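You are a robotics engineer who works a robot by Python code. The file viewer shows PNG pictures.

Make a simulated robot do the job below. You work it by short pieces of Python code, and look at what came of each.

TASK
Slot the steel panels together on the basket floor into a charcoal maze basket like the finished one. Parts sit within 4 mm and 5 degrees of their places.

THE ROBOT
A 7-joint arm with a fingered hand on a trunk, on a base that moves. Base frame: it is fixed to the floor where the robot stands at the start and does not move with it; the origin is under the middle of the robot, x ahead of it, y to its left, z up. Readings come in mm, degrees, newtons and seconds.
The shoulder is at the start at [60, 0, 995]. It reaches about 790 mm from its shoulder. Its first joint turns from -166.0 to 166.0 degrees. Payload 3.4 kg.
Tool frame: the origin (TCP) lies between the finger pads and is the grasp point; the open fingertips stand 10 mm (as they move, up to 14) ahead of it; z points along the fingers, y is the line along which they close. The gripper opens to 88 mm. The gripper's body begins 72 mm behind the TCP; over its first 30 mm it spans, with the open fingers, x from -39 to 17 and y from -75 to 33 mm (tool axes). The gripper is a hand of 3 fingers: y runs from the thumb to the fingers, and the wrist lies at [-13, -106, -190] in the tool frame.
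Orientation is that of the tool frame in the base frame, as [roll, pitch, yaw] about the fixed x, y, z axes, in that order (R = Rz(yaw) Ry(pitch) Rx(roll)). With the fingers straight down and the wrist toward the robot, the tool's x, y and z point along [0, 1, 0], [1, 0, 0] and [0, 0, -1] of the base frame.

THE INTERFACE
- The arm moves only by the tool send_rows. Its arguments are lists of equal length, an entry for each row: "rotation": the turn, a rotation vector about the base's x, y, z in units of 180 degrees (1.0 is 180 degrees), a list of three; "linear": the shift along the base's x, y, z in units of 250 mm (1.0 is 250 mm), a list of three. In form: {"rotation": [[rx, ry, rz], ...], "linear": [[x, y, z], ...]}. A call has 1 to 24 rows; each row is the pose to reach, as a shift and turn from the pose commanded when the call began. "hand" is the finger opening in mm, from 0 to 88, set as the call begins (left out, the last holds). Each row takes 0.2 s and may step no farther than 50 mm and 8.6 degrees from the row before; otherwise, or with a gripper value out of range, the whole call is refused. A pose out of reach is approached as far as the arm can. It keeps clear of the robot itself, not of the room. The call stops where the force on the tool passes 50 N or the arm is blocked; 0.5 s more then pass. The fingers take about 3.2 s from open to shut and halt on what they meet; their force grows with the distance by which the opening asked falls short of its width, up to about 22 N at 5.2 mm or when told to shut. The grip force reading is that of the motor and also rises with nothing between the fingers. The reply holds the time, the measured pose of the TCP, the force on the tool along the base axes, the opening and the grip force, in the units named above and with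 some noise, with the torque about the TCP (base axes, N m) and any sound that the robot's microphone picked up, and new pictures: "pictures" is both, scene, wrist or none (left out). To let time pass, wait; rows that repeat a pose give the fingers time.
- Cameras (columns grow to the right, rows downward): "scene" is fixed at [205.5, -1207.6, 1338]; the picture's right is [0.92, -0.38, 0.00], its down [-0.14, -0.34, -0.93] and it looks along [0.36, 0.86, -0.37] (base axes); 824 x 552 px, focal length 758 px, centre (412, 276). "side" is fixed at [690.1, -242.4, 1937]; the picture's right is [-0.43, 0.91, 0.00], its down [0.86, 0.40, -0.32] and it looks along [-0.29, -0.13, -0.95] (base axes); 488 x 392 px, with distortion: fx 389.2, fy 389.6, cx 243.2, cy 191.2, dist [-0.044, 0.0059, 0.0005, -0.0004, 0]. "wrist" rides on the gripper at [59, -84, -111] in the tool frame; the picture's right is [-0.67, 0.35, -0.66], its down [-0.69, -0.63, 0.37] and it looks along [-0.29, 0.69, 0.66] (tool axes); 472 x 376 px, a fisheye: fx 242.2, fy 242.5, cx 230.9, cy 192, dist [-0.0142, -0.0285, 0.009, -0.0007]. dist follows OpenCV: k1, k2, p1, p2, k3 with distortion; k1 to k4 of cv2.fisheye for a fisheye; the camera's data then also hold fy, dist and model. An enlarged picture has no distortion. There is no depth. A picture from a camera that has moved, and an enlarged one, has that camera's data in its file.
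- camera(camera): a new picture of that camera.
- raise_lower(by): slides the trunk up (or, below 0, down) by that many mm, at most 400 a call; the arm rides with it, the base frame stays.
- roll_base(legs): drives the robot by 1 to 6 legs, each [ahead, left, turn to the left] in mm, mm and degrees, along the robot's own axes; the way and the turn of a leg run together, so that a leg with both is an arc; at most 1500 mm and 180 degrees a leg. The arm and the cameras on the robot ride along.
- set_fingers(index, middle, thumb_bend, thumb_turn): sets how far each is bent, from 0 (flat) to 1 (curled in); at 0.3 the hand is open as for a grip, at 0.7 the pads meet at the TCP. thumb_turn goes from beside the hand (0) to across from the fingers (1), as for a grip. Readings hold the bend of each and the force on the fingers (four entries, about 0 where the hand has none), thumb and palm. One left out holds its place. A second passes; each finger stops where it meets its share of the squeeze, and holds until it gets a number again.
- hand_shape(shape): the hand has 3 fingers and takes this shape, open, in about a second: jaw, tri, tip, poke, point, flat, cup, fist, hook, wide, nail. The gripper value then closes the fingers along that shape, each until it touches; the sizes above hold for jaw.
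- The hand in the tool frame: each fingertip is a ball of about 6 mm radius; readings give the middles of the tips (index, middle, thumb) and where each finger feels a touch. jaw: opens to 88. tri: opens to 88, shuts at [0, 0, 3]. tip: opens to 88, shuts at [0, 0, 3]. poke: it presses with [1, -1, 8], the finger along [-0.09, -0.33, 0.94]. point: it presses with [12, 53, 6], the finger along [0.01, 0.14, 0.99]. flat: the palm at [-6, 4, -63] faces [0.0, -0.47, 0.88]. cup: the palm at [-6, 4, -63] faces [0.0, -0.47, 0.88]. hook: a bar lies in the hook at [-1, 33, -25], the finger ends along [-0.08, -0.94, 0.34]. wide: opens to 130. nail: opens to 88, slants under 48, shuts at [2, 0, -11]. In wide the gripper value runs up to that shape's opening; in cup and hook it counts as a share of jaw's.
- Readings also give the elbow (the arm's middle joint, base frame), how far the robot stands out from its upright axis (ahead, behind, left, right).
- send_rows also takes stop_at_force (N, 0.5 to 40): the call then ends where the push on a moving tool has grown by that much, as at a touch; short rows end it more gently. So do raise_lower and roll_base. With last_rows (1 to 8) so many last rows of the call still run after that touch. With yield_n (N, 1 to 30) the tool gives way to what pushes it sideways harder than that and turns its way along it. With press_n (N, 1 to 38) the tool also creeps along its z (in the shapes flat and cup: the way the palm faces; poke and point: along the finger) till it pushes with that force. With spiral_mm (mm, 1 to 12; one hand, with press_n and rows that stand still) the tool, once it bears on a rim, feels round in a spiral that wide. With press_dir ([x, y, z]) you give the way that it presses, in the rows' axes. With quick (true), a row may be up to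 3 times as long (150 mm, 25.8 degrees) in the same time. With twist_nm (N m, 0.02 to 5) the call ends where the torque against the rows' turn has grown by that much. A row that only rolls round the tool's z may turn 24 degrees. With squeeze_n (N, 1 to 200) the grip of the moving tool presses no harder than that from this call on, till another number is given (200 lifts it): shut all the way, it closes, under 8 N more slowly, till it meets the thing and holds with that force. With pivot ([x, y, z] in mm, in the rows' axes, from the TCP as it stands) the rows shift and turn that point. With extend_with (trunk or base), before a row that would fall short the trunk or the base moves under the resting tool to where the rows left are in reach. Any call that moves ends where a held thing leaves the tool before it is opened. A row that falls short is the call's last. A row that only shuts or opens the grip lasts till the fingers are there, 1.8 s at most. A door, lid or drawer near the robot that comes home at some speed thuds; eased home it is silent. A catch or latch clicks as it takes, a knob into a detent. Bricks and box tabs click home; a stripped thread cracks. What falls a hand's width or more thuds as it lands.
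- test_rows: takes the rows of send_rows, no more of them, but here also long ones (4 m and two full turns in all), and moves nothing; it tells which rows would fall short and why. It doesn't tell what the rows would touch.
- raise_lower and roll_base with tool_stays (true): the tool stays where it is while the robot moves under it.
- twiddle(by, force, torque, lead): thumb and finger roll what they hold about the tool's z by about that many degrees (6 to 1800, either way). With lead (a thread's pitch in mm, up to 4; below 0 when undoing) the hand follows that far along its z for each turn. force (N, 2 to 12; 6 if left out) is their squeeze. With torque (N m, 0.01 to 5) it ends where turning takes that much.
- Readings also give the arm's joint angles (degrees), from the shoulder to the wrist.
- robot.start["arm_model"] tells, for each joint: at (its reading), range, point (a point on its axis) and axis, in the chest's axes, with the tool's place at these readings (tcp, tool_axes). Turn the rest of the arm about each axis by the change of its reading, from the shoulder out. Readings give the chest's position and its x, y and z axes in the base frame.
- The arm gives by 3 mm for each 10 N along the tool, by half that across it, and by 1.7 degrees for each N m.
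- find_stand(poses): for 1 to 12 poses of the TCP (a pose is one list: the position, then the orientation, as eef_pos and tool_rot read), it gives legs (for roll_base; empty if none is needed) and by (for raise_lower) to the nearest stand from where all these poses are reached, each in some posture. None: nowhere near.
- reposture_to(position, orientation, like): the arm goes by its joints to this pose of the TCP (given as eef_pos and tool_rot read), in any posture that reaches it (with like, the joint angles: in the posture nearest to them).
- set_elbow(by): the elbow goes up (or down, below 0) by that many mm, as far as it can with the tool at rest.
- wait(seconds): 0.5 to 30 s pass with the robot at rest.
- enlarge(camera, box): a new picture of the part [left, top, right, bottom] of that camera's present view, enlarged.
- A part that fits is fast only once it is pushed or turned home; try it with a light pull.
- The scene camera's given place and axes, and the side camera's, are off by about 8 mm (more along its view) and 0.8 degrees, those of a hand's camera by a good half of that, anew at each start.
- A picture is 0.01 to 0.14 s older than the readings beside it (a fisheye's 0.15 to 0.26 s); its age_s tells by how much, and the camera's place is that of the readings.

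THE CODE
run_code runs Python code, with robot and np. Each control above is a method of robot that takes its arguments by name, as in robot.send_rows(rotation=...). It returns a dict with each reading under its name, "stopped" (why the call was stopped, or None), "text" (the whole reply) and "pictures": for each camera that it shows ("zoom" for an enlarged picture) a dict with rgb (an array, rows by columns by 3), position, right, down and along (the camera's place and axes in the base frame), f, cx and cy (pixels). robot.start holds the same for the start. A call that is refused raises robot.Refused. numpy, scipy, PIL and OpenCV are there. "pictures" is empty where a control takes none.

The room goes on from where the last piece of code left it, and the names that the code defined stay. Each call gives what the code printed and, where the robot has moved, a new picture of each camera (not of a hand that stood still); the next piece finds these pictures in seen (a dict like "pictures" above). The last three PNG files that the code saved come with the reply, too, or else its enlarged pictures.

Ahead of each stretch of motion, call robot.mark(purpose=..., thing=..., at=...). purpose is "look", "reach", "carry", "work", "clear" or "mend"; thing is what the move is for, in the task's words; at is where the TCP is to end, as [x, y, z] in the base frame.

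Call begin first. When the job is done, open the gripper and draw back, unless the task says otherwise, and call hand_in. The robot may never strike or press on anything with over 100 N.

Request:
begin()

```text
The code runs in /workdir/runs/start0.
time_s: 0.0
eef_pos: [231.2, -330.2, 1166.1]
tool_rot: [180.0, 0.0, 90.1]
force: [-0.5, 0.0, -1.0]
wrist_torque: [-0.01, 0.0, 0.02]
gripper_width: 87.6
grasp_force: 0.1
shape: jaw
bend: [0.3, 0.3, 0.3, 0.97]
finger forces: [0.0, 0.0, 0.1, 0.0, 0.1, 0.1]
fingertips: [[5.9, 49.4, 2.8], [-9.4, 50.1, 3.5], [0.0, -50.2, 1.3]]
joint angles: [73.5, 4.5, -6.3, 72.4, 36.9, 94.3, -73.9]
elbow: [73.6, -51.7, 1250.9]
trunk travel left (down, up): [-468.0, 122.0]
robot x, y, heading: [0.6, 1.3, 0.0]
stands out: [294.0, 245.0, 239.0, 387.0]
chest position: [-0.6, 0.4, 994.2]
chest axes: [[1.0, 0.0, 0.0008], [0.0, 1.0, 0.0], [-0.0008, 0.0, 1.0]]
at 0 s; pictures: scene, wrist, side
```

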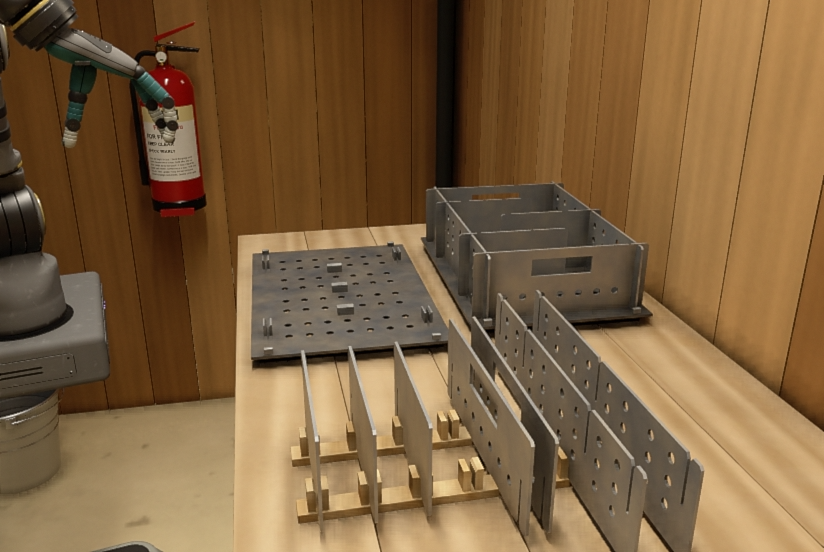

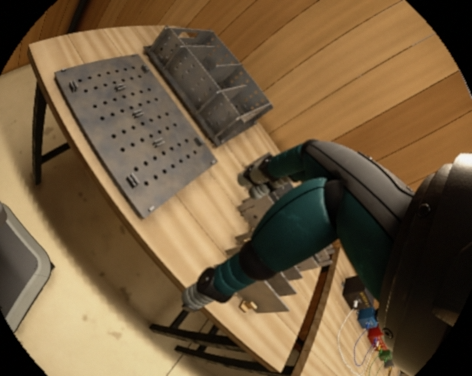

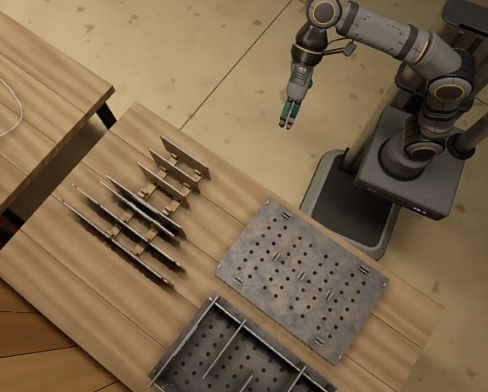

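```python
print(robot.start.keys())
for k,v in robot.start.items():
    if k not in('pictures',): print(k, v)
for c,p in robot.start['pictures'].items():
    print(c,{k:(v if k!='rgb' else v.shape) for k,v in p.items()})
z=robot.enlarge(camera='scene',box=[410,160,670,350])
z2=robot.enlarge(camera='scene',box=[230,220,470,380])
z3=robot.enlarge(camera='scene',box=[270,270,720,552])
print({k:(v if k!='rgb' else v.shape) for k,v in z['pictures']['zoom'].items()})
```

```text
dict_keys(['stopped', 'text', 'time_s', 'eef_pos', 'tool_rot', 'force', 'wrist_torque', 'gripper_width', 'grasp_force', 'shape', 'bend', 'finger forces', 'fingertips', 'joint angles', 'elbow', 'trunk travel left (down, up)', 'robot x, y, heading', 'stands out', 'chest position', 'chest axes', 'pictures', 'arm_model'])
stopped None
text time_s: 0.0
eef_pos: [231.2, -330.2, 1166.1]
tool_rot: [180.0, 0.0, 90.1]
force: [-0.5, 0.0, -1.0]
wrist_torque: [-0.01, 0.0, 0.02]
gripper_width: 87.6
grasp_force: 0.1
shape: jaw
bend: [0.3, 0.3, 0.3, 0.97]
finger forces: [0.0, 0.0, 0.1, 0.0, 0.1, 0.1]
fingertips: [[5.9, 49.4, 2.8], [-9.4, 50.1, 3.5], [0.0, -50.2, 1.3]]
joint angles: [73.5, 4.5, -6.3, 72.4, 36.9, 94.3, -73.9]
elbow: [73.6, -51.7, 1250.9]
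trunk travel left (down, up): [-468.0, 122.0]
robot x, y, heading: [0.6, 1.3, 0.0]
stands out: [294.0, 245.0, 239.0, 387.0]
chest position: [-0.6, 0.4, 994.2]
chest axes: [[1.0, 0.0, 0.0008], [0.0, 1.0, 0.0], [-0.0008, 0.0, 1.0]]
time_s 0.0
eef_pos [231.2, -330.2, 1166.1]
tool_rot [180.0, 0.0, 90.1]
force [-0.5, 0.0, -1.0]
wrist_torque [-0.01, 0.0, 0.02]
gripper_width 87.6
grasp_force 0.1
shape jaw
bend [0.3, 0.3, 0.3, 0.97]
finger forces [0.0, 0.0, 0.1, 0.0, 0.1, 0.1]
fingertips [[5.9, 49.4, 2.8], [-9.4, 50.1, 3.5], [0.0, -50.2, 1.3]]
joint angles [73.5, 4.5, -6.3, 72.4, 36.9, 94.3, -73.9]
elbow [73.6, -51.7, 1250.9]
trunk travel left (down, up) [-468.0, 122.0]
robot x, y, heading [0.6, 1.3, 0.0]
stands out [294.0, 245.0, 239.0, 387.0]
chest position [-0.6, 0.4, 994.2]
chest axes [[1.0, 0.0, 0.0008], [0.0, 1.0, 0.0], [-0.0008, 0.0, 1.0]]
arm_model {'at': [73.47, 4.54, -6.29, 72.41, 36.93, 94.29, -73.92], 'range': [[-164.0, 164.0], [-84.0, 118.0], [-147.0, 147.0], [2.0, 147.0], [-164.0, 164.0], [-115.0, 115.0], [-172.0, 172.0]], 'point': [[60.7, 0.0, -153.2], [60.8, 0.0, 0.3], [62.6, -6.0, 78.2], [72.9, -53.4, 257.2], [89.3, -141.0, 313.0], [126.4, -343.4, 360.7], [168.5, -343.4, 304.8]], 'axis': [[-0.0008, 0.0, -1.0], [0.9587, 0.2846, -0.0007], [0.0233, -0.0759, 0.9968], [0.984, 0.1781, -0.0094], [0.1756, -0.9582, 0.226], [0.7678, 0.277, 0.5777], [0.6012, -0.0001, -0.7991]], 'slides': [False, False, False, False, False, False, False], 'tcp': [232.2, -330.7, 170.8], 'tool_axes': [[0.0001, 1.0, -0.0001], [1.0, -0.0001, -0.0007], [-0.0007, -0.0001, -1.0]]}
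scene {'position': array([  205.5, -1207.6,  1338. ]), 'right': array([ 0.9231, -0.3846,  0.    ]), 'down': array([-0.1415, -0.3397, -0.9298]), 'along': array([ 0.3576,  0.8583, -0.368 ]), 'f': 758.3, 'cx': 412.0, 'cy': 276.0, 'age_s': 0.027, 'rgb': (552, 824, 3)}
wrist {'position': array([ 145.3, -271.7, 1276.7]), 'right': array([ 0.3488, -0.6694,  0.6559]), 'down': array([-0.6291, -0.6859, -0.3656]), 'along': array([ 0.6947, -0.2851, -0.6604]), 'f': 242.2, 'cx': 230.9, 'cy': 192.0, 'fy': 242.5, 'dist': array([-0.0142, -0.0285,  0.009 , -0.0007]), 'model': 'fisheye', 'age_s': 0.183, 'rgb': (376, 472, 3)}
side {'position': array([ 690.1, -242.4, 1937. ]), 'right': array([-0.4254,  0.905 ,  0.    ]), 'down': array([ 0.8588,  0.4037, -0.3154]), 'along': array([-0.2854, -0.1342, -0.949 ]), 'f': 389.2, 'cx': 243.2, 'cy': 191.2, 'fy': 389.6, 'dist': array([-0.044 ,  0.0059,  0.0005, -0.0004,  0.    ]), 'model': 'radial', 'age_s': 0.022, 'rgb': (392, 488, 3)}
{'position': array([  205.5, -1207.6,  1338. ]), 'right': array([ 0.9231, -0.3846,  0.    ]), 'down': array([-0.1415, -0.3397, -0.9298]), 'along': array([ 0.3576,  0.8583, -0.368 ]), 'f': 2203.1, 'cx': 40.1, 'cy': 337.0, 'age_s': 0.027, 'rgb': (552, 824, 3)}
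at 0 s; pictures: 002_zoom.png, 003_zoom.png, 004_zoom.png
```

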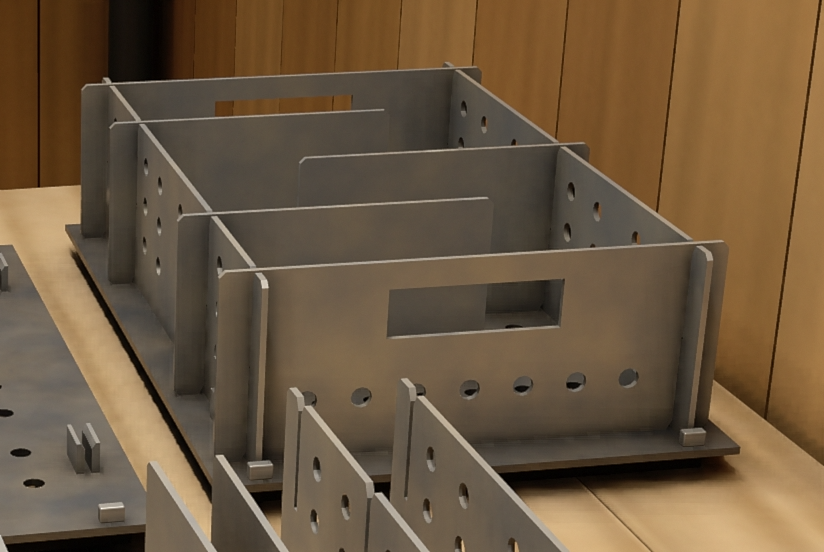

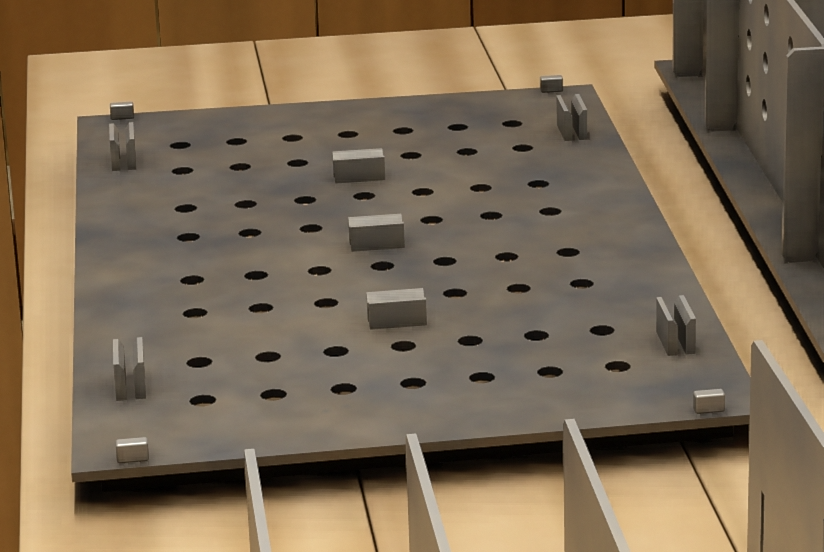

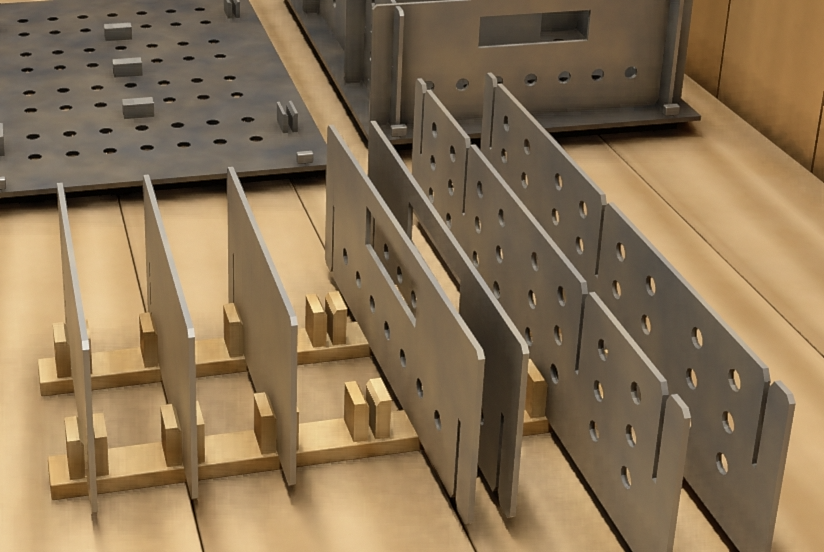

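```python
import cv2, pickle
from PIL import Image
Z={}
def zoom(name,cam,box,save=True):
    p=robot.enlarge(camera=cam,box=box)['pictures']['zoom']
    Z[name]=p
    if save: Image.fromarray(p['rgb']).save(name+'.png')
    print(name,p['rgb'].shape,p['f'],p['cx'],p['cy'])
    return p
Z['s_model']=z['pictures']['zoom'];Z['s_floor']=z2['pictures']['zoom'];Z['s_rack']=z3['pictures']['zoom']
zoom('t_rack','side',[45,120,235,300])
zoom('t_floor','side',[200,185,405,375])
zoom('t_model','side',[140,280,345,392])
```

```text
t_rack (392, 488, 3) 836.3 468.6 154.9
t_floor (392, 488, 3) 789.8 121.1 12.7
t_model (392, 488, 3) 913.3 245.4 -97.0
at 0 s; pictures: t_rack.png, t_floor.png, t_model.png
```

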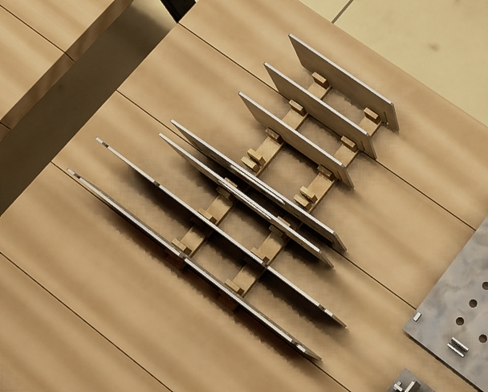

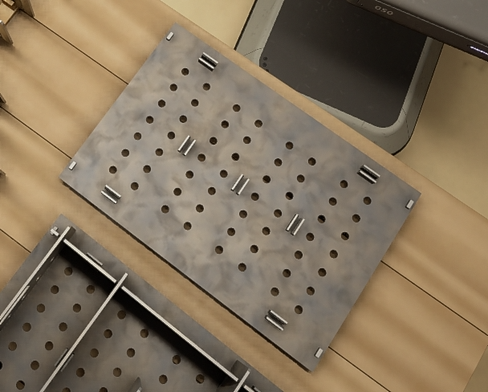

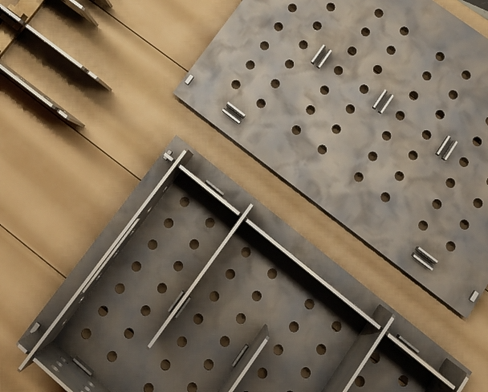

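```python
import time
def mosaic(cam,box,S=6,w=None):
    base=robot.start['pictures'][cam] if cam!='wrist' else robot.camera(camera='wrist')['pictures']['wrist']
    H,W=base['rgb'].shape[:2]
    tw,th=W/S,H/S
    F=base['f']*S
    l,t,r,b=box
    cx=(base['cx']-l)*S; cy=(base['cy']-t)*S
    ow,oh=int((r-l)*S),int((b-t)*S)
    acc=np.zeros((oh,ow,3),np.float32); wt=np.zeros((oh,ow),np.float32)
    nx=max(1,int(np.ceil((r-l-tw)/(tw*0.85)))+1); ny=max(1,int(np.ceil((b-t-th)/(th*0.85)))+1)
    for y0 in np.linspace(t,max(t,b-th),ny):
        for x0 in np.linspace(l,max(l,r-tw),nx):
            bx=[int(round(x0)),int(round(y0)),min(W,int(round(x0+tw))),min(H,int(round(y0+th)))]
            p=robot.enlarge(camera=cam,box=bx)['pictures']['zoom']
            Rp=np.array([p['right'],p['down'],p['along']]);Rb=np.array([base['right'],base['down'],base['along']])
            Kp=np.array([[p['f'],0,p['cx']],[0,p['f'],p['cy']],[0,0,1]]);Kb=np.array([[F,0,cx],[0,F,cy],[0,0,1]])
            Hm=Kb@Rb@np.linalg.inv(Rp)@np.linalg.inv(Kp)
            h,w_=p['rgb'].shape[:2]
            m=np.minimum.outer(np.minimum(np.arange(h)+1,h-np.arange(h)),np.minimum(np.arange(w_)+1,w_-np.arange(w_))).astype(np.float32)
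            m=np.clip(m-2,0,30)
            mw=cv2.warpPerspective(m,Hm,(ow,oh))
            acc+=cv2.warpPerspective(p['rgb'].astype(np.float32),Hm,(ow,oh),flags=cv2.INTER_CUBIC)*mw[...,None]; wt+=mw
    rgb=np.clip(acc/np.maximum(wt,1e-6)[...,None],0,255).astype(np.uint8)
    return dict(rgb=rgb,position=base['position'],right=base['right'],down=base['down'],along=base['along'],f=F,cx=cx,cy=cy)
t0=time.time()
MS=mosaic('scene',[230,160,730,552]); print(time.time()-t0)
MT=mosaic('side',[40,110,420,392]); print(time.time()-t0)
Image.fromarray(MS['rgb']).save('MS.png');Image.fromarray(MT['rgb']).save('MT.png')
print(MS['rgb'].shape,MT['rgb'].shape)
print({k:v for k,v in Z['t_rack'].items() if k!='rgb'})
```

```text
18.033634185791016
31.750393867492676
(2352, 3000, 3) (1692, 2280, 3)
{'position': array([ 690.1, -242.4, 1937. ]), 'right': array([-0.4254,  0.905 ,  0.    ]), 'down': array([ 0.8588,  0.4037, -0.3154]), 'along': array([-0.2854, -0.1342, -0.949 ]), 'f': 836.3, 'cx': 468.6, 'cy': 154.9, 'age_s': 0.022}
at 0 s; pictures: none, as the robot has not moved
```

View /workdir/runs/start0/MS.png

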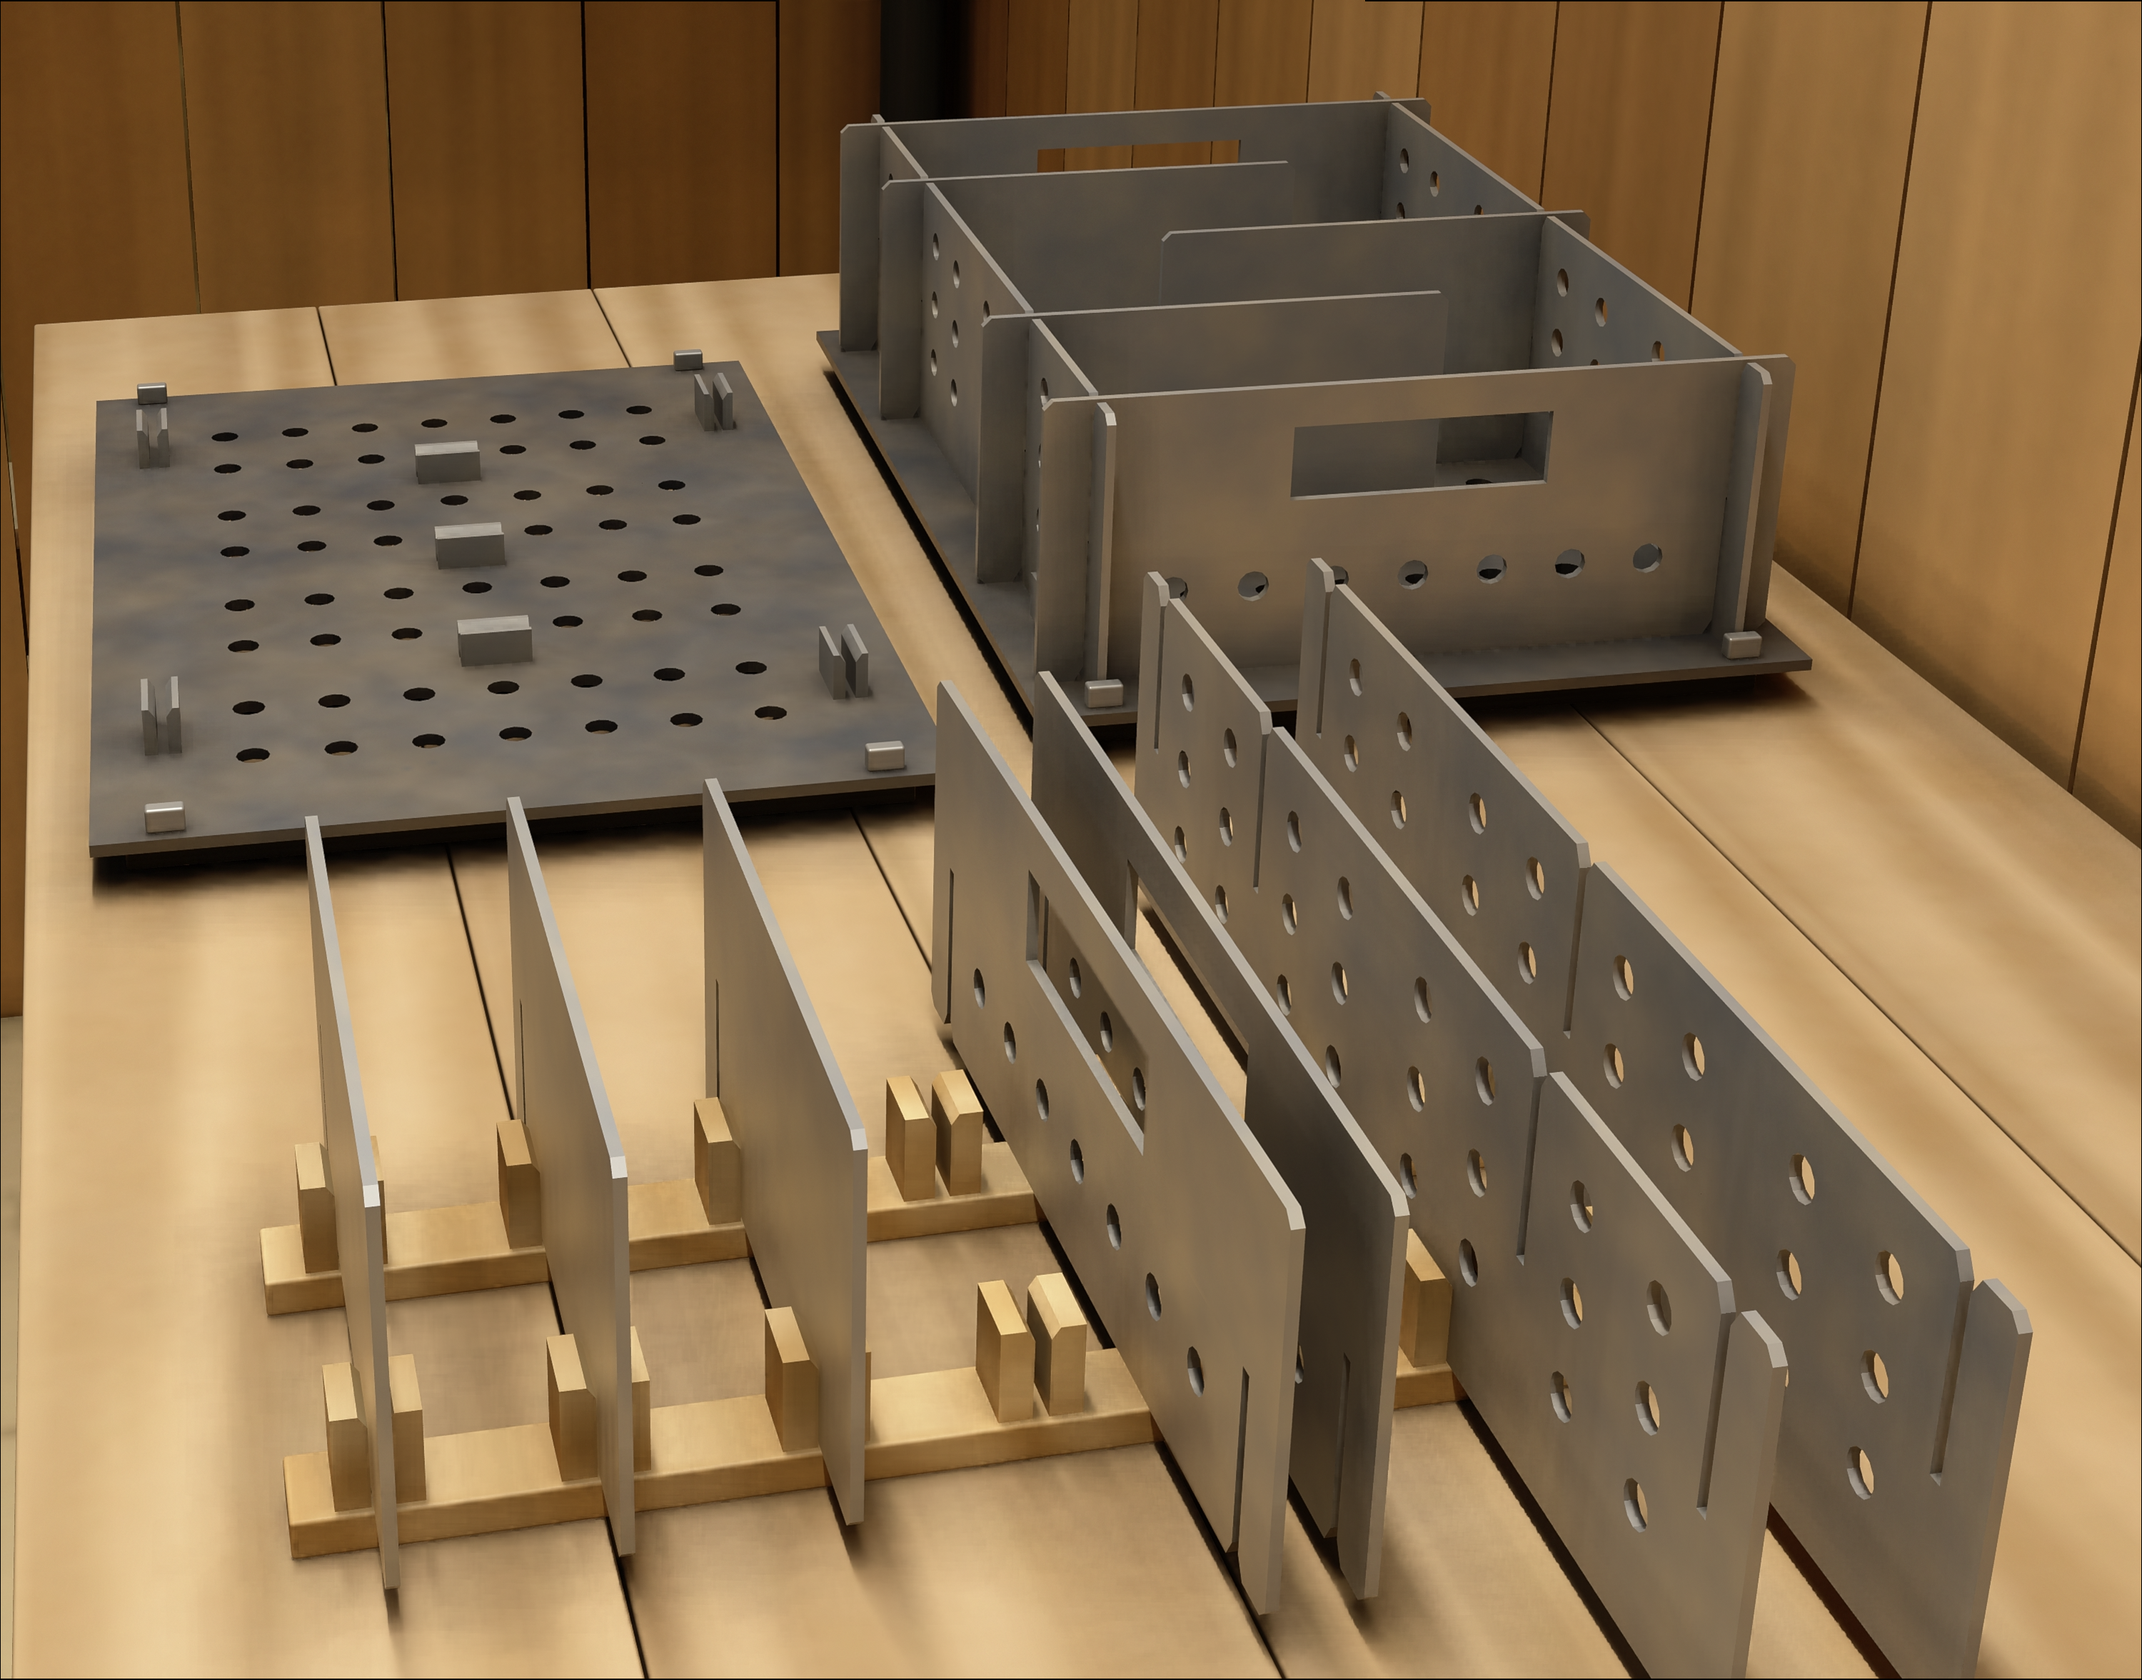

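View /workdir/runs/start0/MT.png

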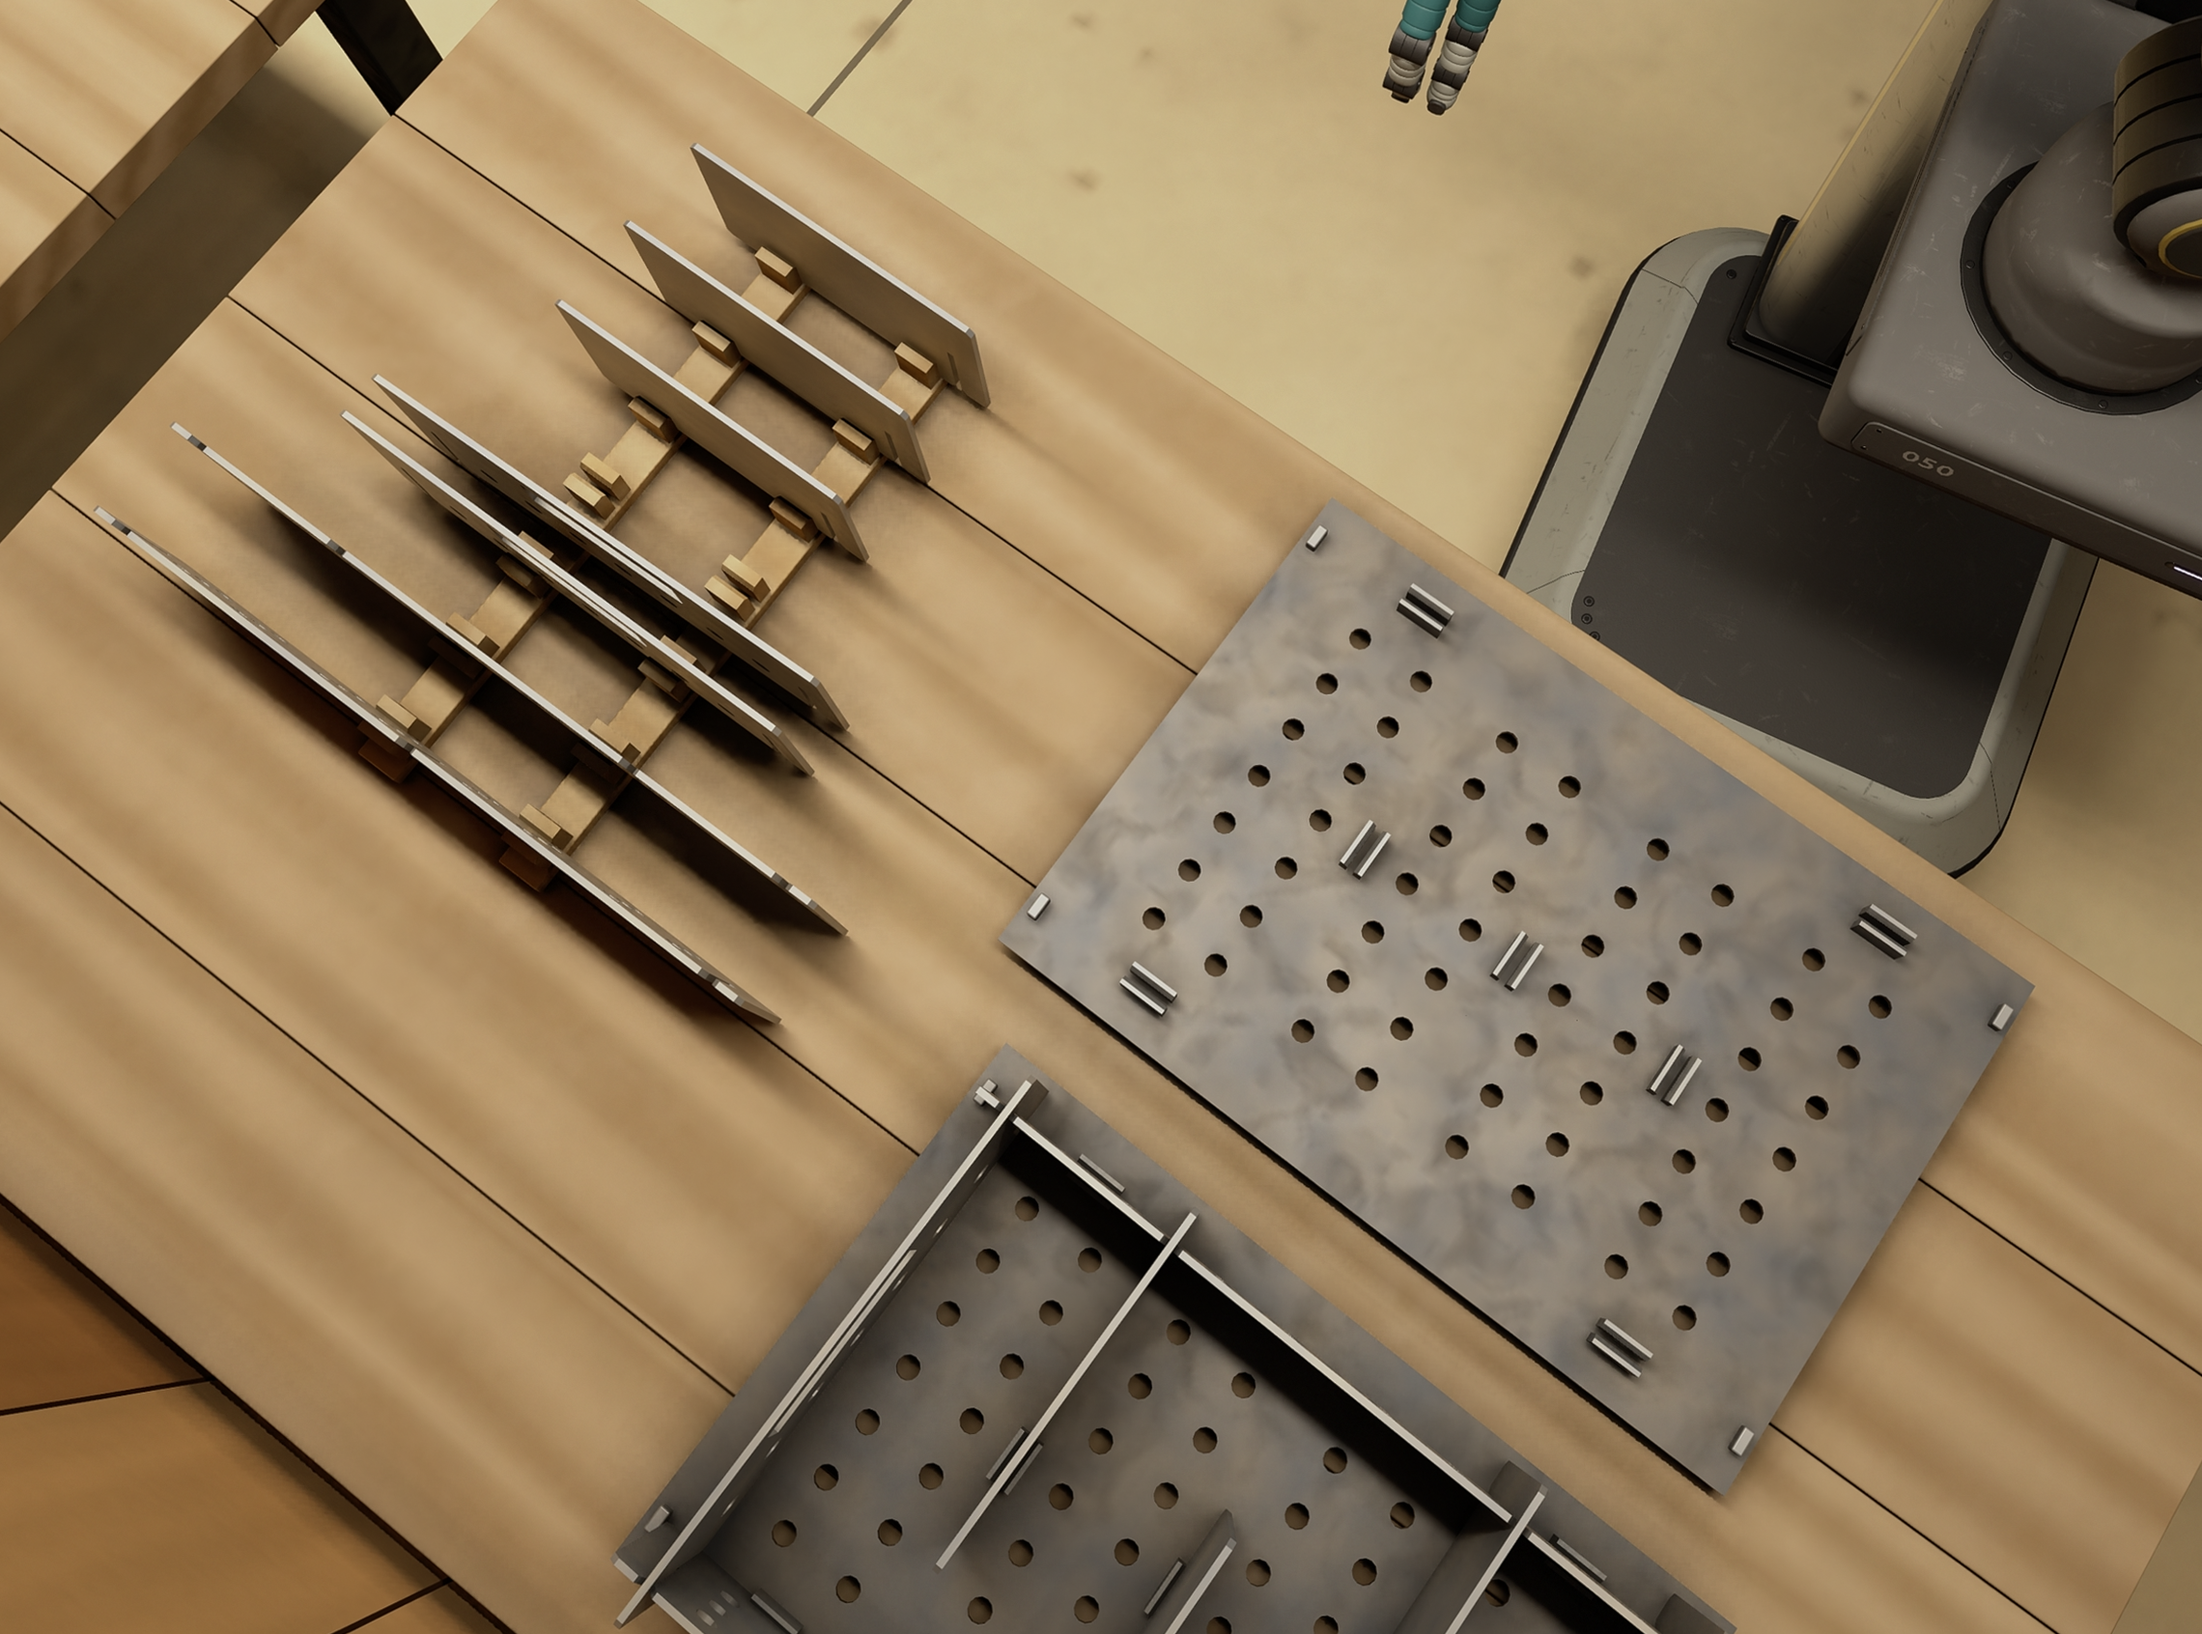

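```python
from scipy.spatial.transform import Rotation as Rot
from scipy.optimize import least_squares
from PIL import ImageDraw
np.set_printoptions(precision=2,suppress=True,linewidth=160)
def Rc(c):
    R=np.array([c['right'],c['down'],c['along']],float)
    u,s,vt=np.linalg.svd(R); return u@vt
def ray(c,uv):
    d=Rc(c).T@np.array([(uv[0]-c['cx'])/c['f'],(uv[1]-c['cy'])/c['f'],1]); return d/np.linalg.norm(d)
def proj(c,P):
    q=(np.atleast_2d(P)-c['position'])@Rc(c).T
    return np.c_[c['f']*q[:,0]/q[:,2]+c['cx'],c['f']*q[:,1]/q[:,2]+c['cy']]
def tri(obs):
    A=np.zeros((3,3));b=np.zeros(3)
    for c,uv in obs:
        d=ray(c,uv);M=np.eye(3)-np.outer(d,d);A+=M;b+=M@c['position']
    P=np.linalg.solve(A,b)
    return P,[float(np.linalg.norm(np.cross(P-c['position'],ray(c,uv)))) for c,uv in obs]
def onz(c,uv,z):
    d=ray(c,uv);return c['position']+d*(z-c['position'][2])/d[2]
ks=3000/2179;kt=2280/2226
pairs={'floor near -y':((91,859),(1346,503)),'floor near +y':((98,408),(2057,996)),'floor far +y':((752,367),(1743,1511)),
'b1 -y':((376,1205),(704,147)),'b1 +y':((317,830),(980,334)),
'b2 -y':((627,1176),(636,226)),'b2 +y':((522,811),(914,417)),
'b3 -y':((872,1148),(568,306)),'b3 +y':((723,793),(846,503)),
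'eA -y':((1316,1226),(382,381)),'eA +y':((962,692),(821,685)),
'eB -y':((1422,1214),(351,418)),'eB +y':((1062,683),(790,735)),
'L2 -y':((1805,1365),(178,430)),'L2 +y':((1172,582),(818,909)),
'L1 -y':((2053,1329),(101,516)),'L1 +y':((1339,568),(743,1005)),
'model -y near':((1067,408),(1040,1096)),'model -y far':((1817,362),(627,1640))}
for k,(a,b) in pairs.items():
    P,e=tri([(MS,np.array(a)*ks),(MT,np.array(b)*kt)]);print(k,P,np.round(e,1))
def crop(c,box,name,s=2,step=50,pts=None,lines=None,gam=1.0):
    l,t,r,b=[int(v) for v in box]
    a=c['rgb']
    if gam!=1: a=(255*(a/255.)**gam).astype(np.uint8)
    im=Image.fromarray(a).crop((l,t,r,b)).resize((int((r-l)*s),int((b-t)*s)),Image.BICUBIC)
    d=ImageDraw.Draw(im)
    T=lambda p:((p[0]-l+.5)*s-.5,(p[1]-t+.5)*s-.5)
    for x in range((l//step+1)*step,r,step):
        X=T((x,0))[0];d.line([(X,0),(X,8)],fill='cyan');d.text((X+2,8),str(x),fill='cyan')
    for y in range((t//step+1)*step,b,step):
        Y=T((0,y))[1];d.line([(0,Y),(8,Y)],fill='cyan');d.text((10,Y-4),str(y),fill='cyan')
    if lines is not None:
        for L in lines: d.line([T(p) for p in L],fill=(0,255,0))
    if pts is not None:
        for p in pts:
            X,Y=T(p);d.line([(X-4,Y),(X+4,Y)],fill='red');d.line([(X,Y-4),(X,Y+4)],fill='red')
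    im.save(name+'.png')
crop(MT,(320,360,920,840),'c1',2.5)
crop(MS,(1200,1400,2200,2352),'c2',1.4)
```

```text
floor near -y [ 350.66 -317.27  877.02] [1. 1.]
floor near +y [430.59  70.11 879.8 ] [0.5 0.5]
floor far +y [693.88  16.47 879.59] [2.6 2.6]
b1 -y [ 346.12 -656.76  964.83] [1.3 1.3]
b1 +y [ 376.57 -495.75  966.35] [0.7 0.7]
b2 -y [ 395.73 -665.74  964.69] [0.9 0.9]
b2 +y [ 425.8  -504.68  966.22] [0.2 0.2]
b3 -y [ 445.11 -674.58  964.49] [0.1 0.1]
b3 +y [ 475.35 -513.64  965.85] [0.2 0.2]
eA -y [ 514.09 -733.42  964.23] [1.1 1.1]
eA +y [ 554.5  -484.52  967.24] [1. 1.]
eB -y [ 535.72 -737.21  963.78] [1.6 1.6]
eB +y [ 581.08 -487.25  966.36] [2.7 2.7]
L2 -y [ 574.28 -805.98  963.1 ] [2.1 2.1]
L2 +y [ 641.1  -440.49  967.77] [1.9 1.9]
L1 -y [ 623.84 -815.06  963.3 ] [2.7 2.7]
L1 +y [ 689.85 -450.4   968.02] [2.5 2.5]
model -y near [ 669.02 -320.79  977.11] [1. 1.]
model -y far [ 917.01 -376.02  976.58] [4.1 4.1]
at 0 s; pictures: c1.png, c2.png
```

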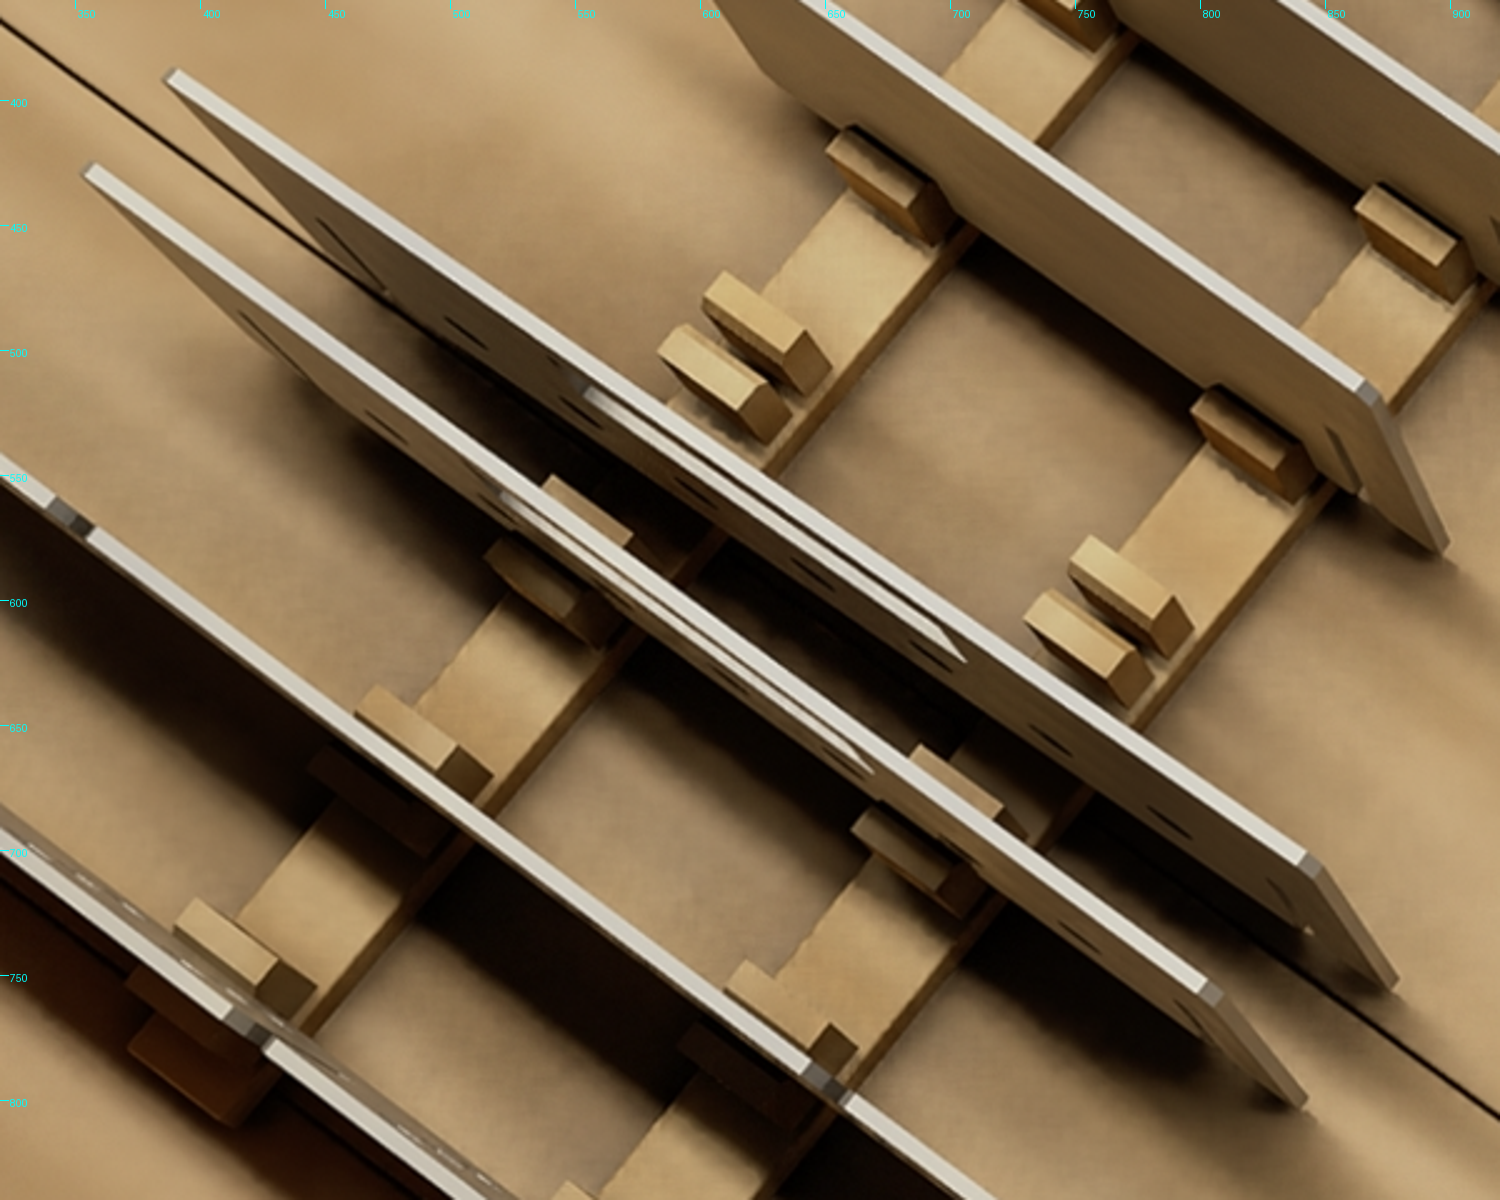

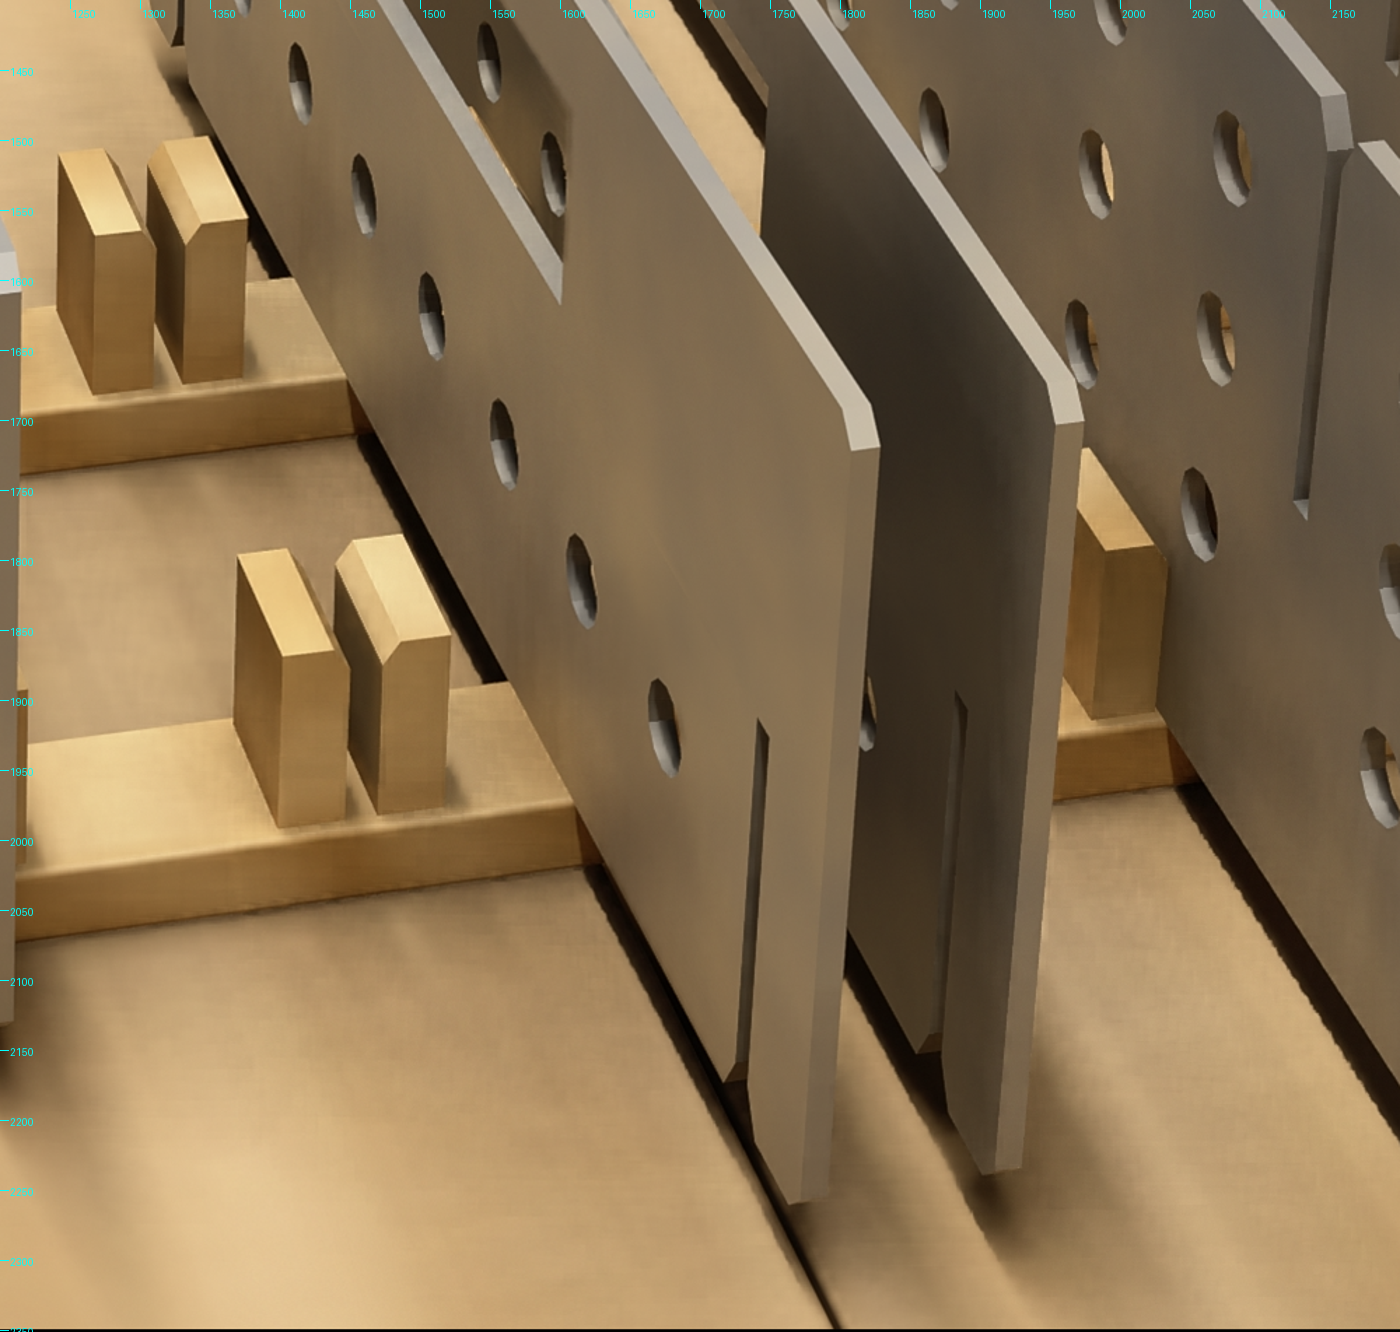

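```python
crop(MS,(100,880,400,1230),'c1',4,step=20)
crop(MS,(1080,820,1380,1130),'c2',4,step=20)
MH=mosaic('scene',[0,0,230,190]);Image.fromarray(MH['rgb']).save('c3.png')
MH2=mosaic('side',[255,0,375,140])
```

```text
at 0 s; pictures: c1.png, c2.png, c3.png
```

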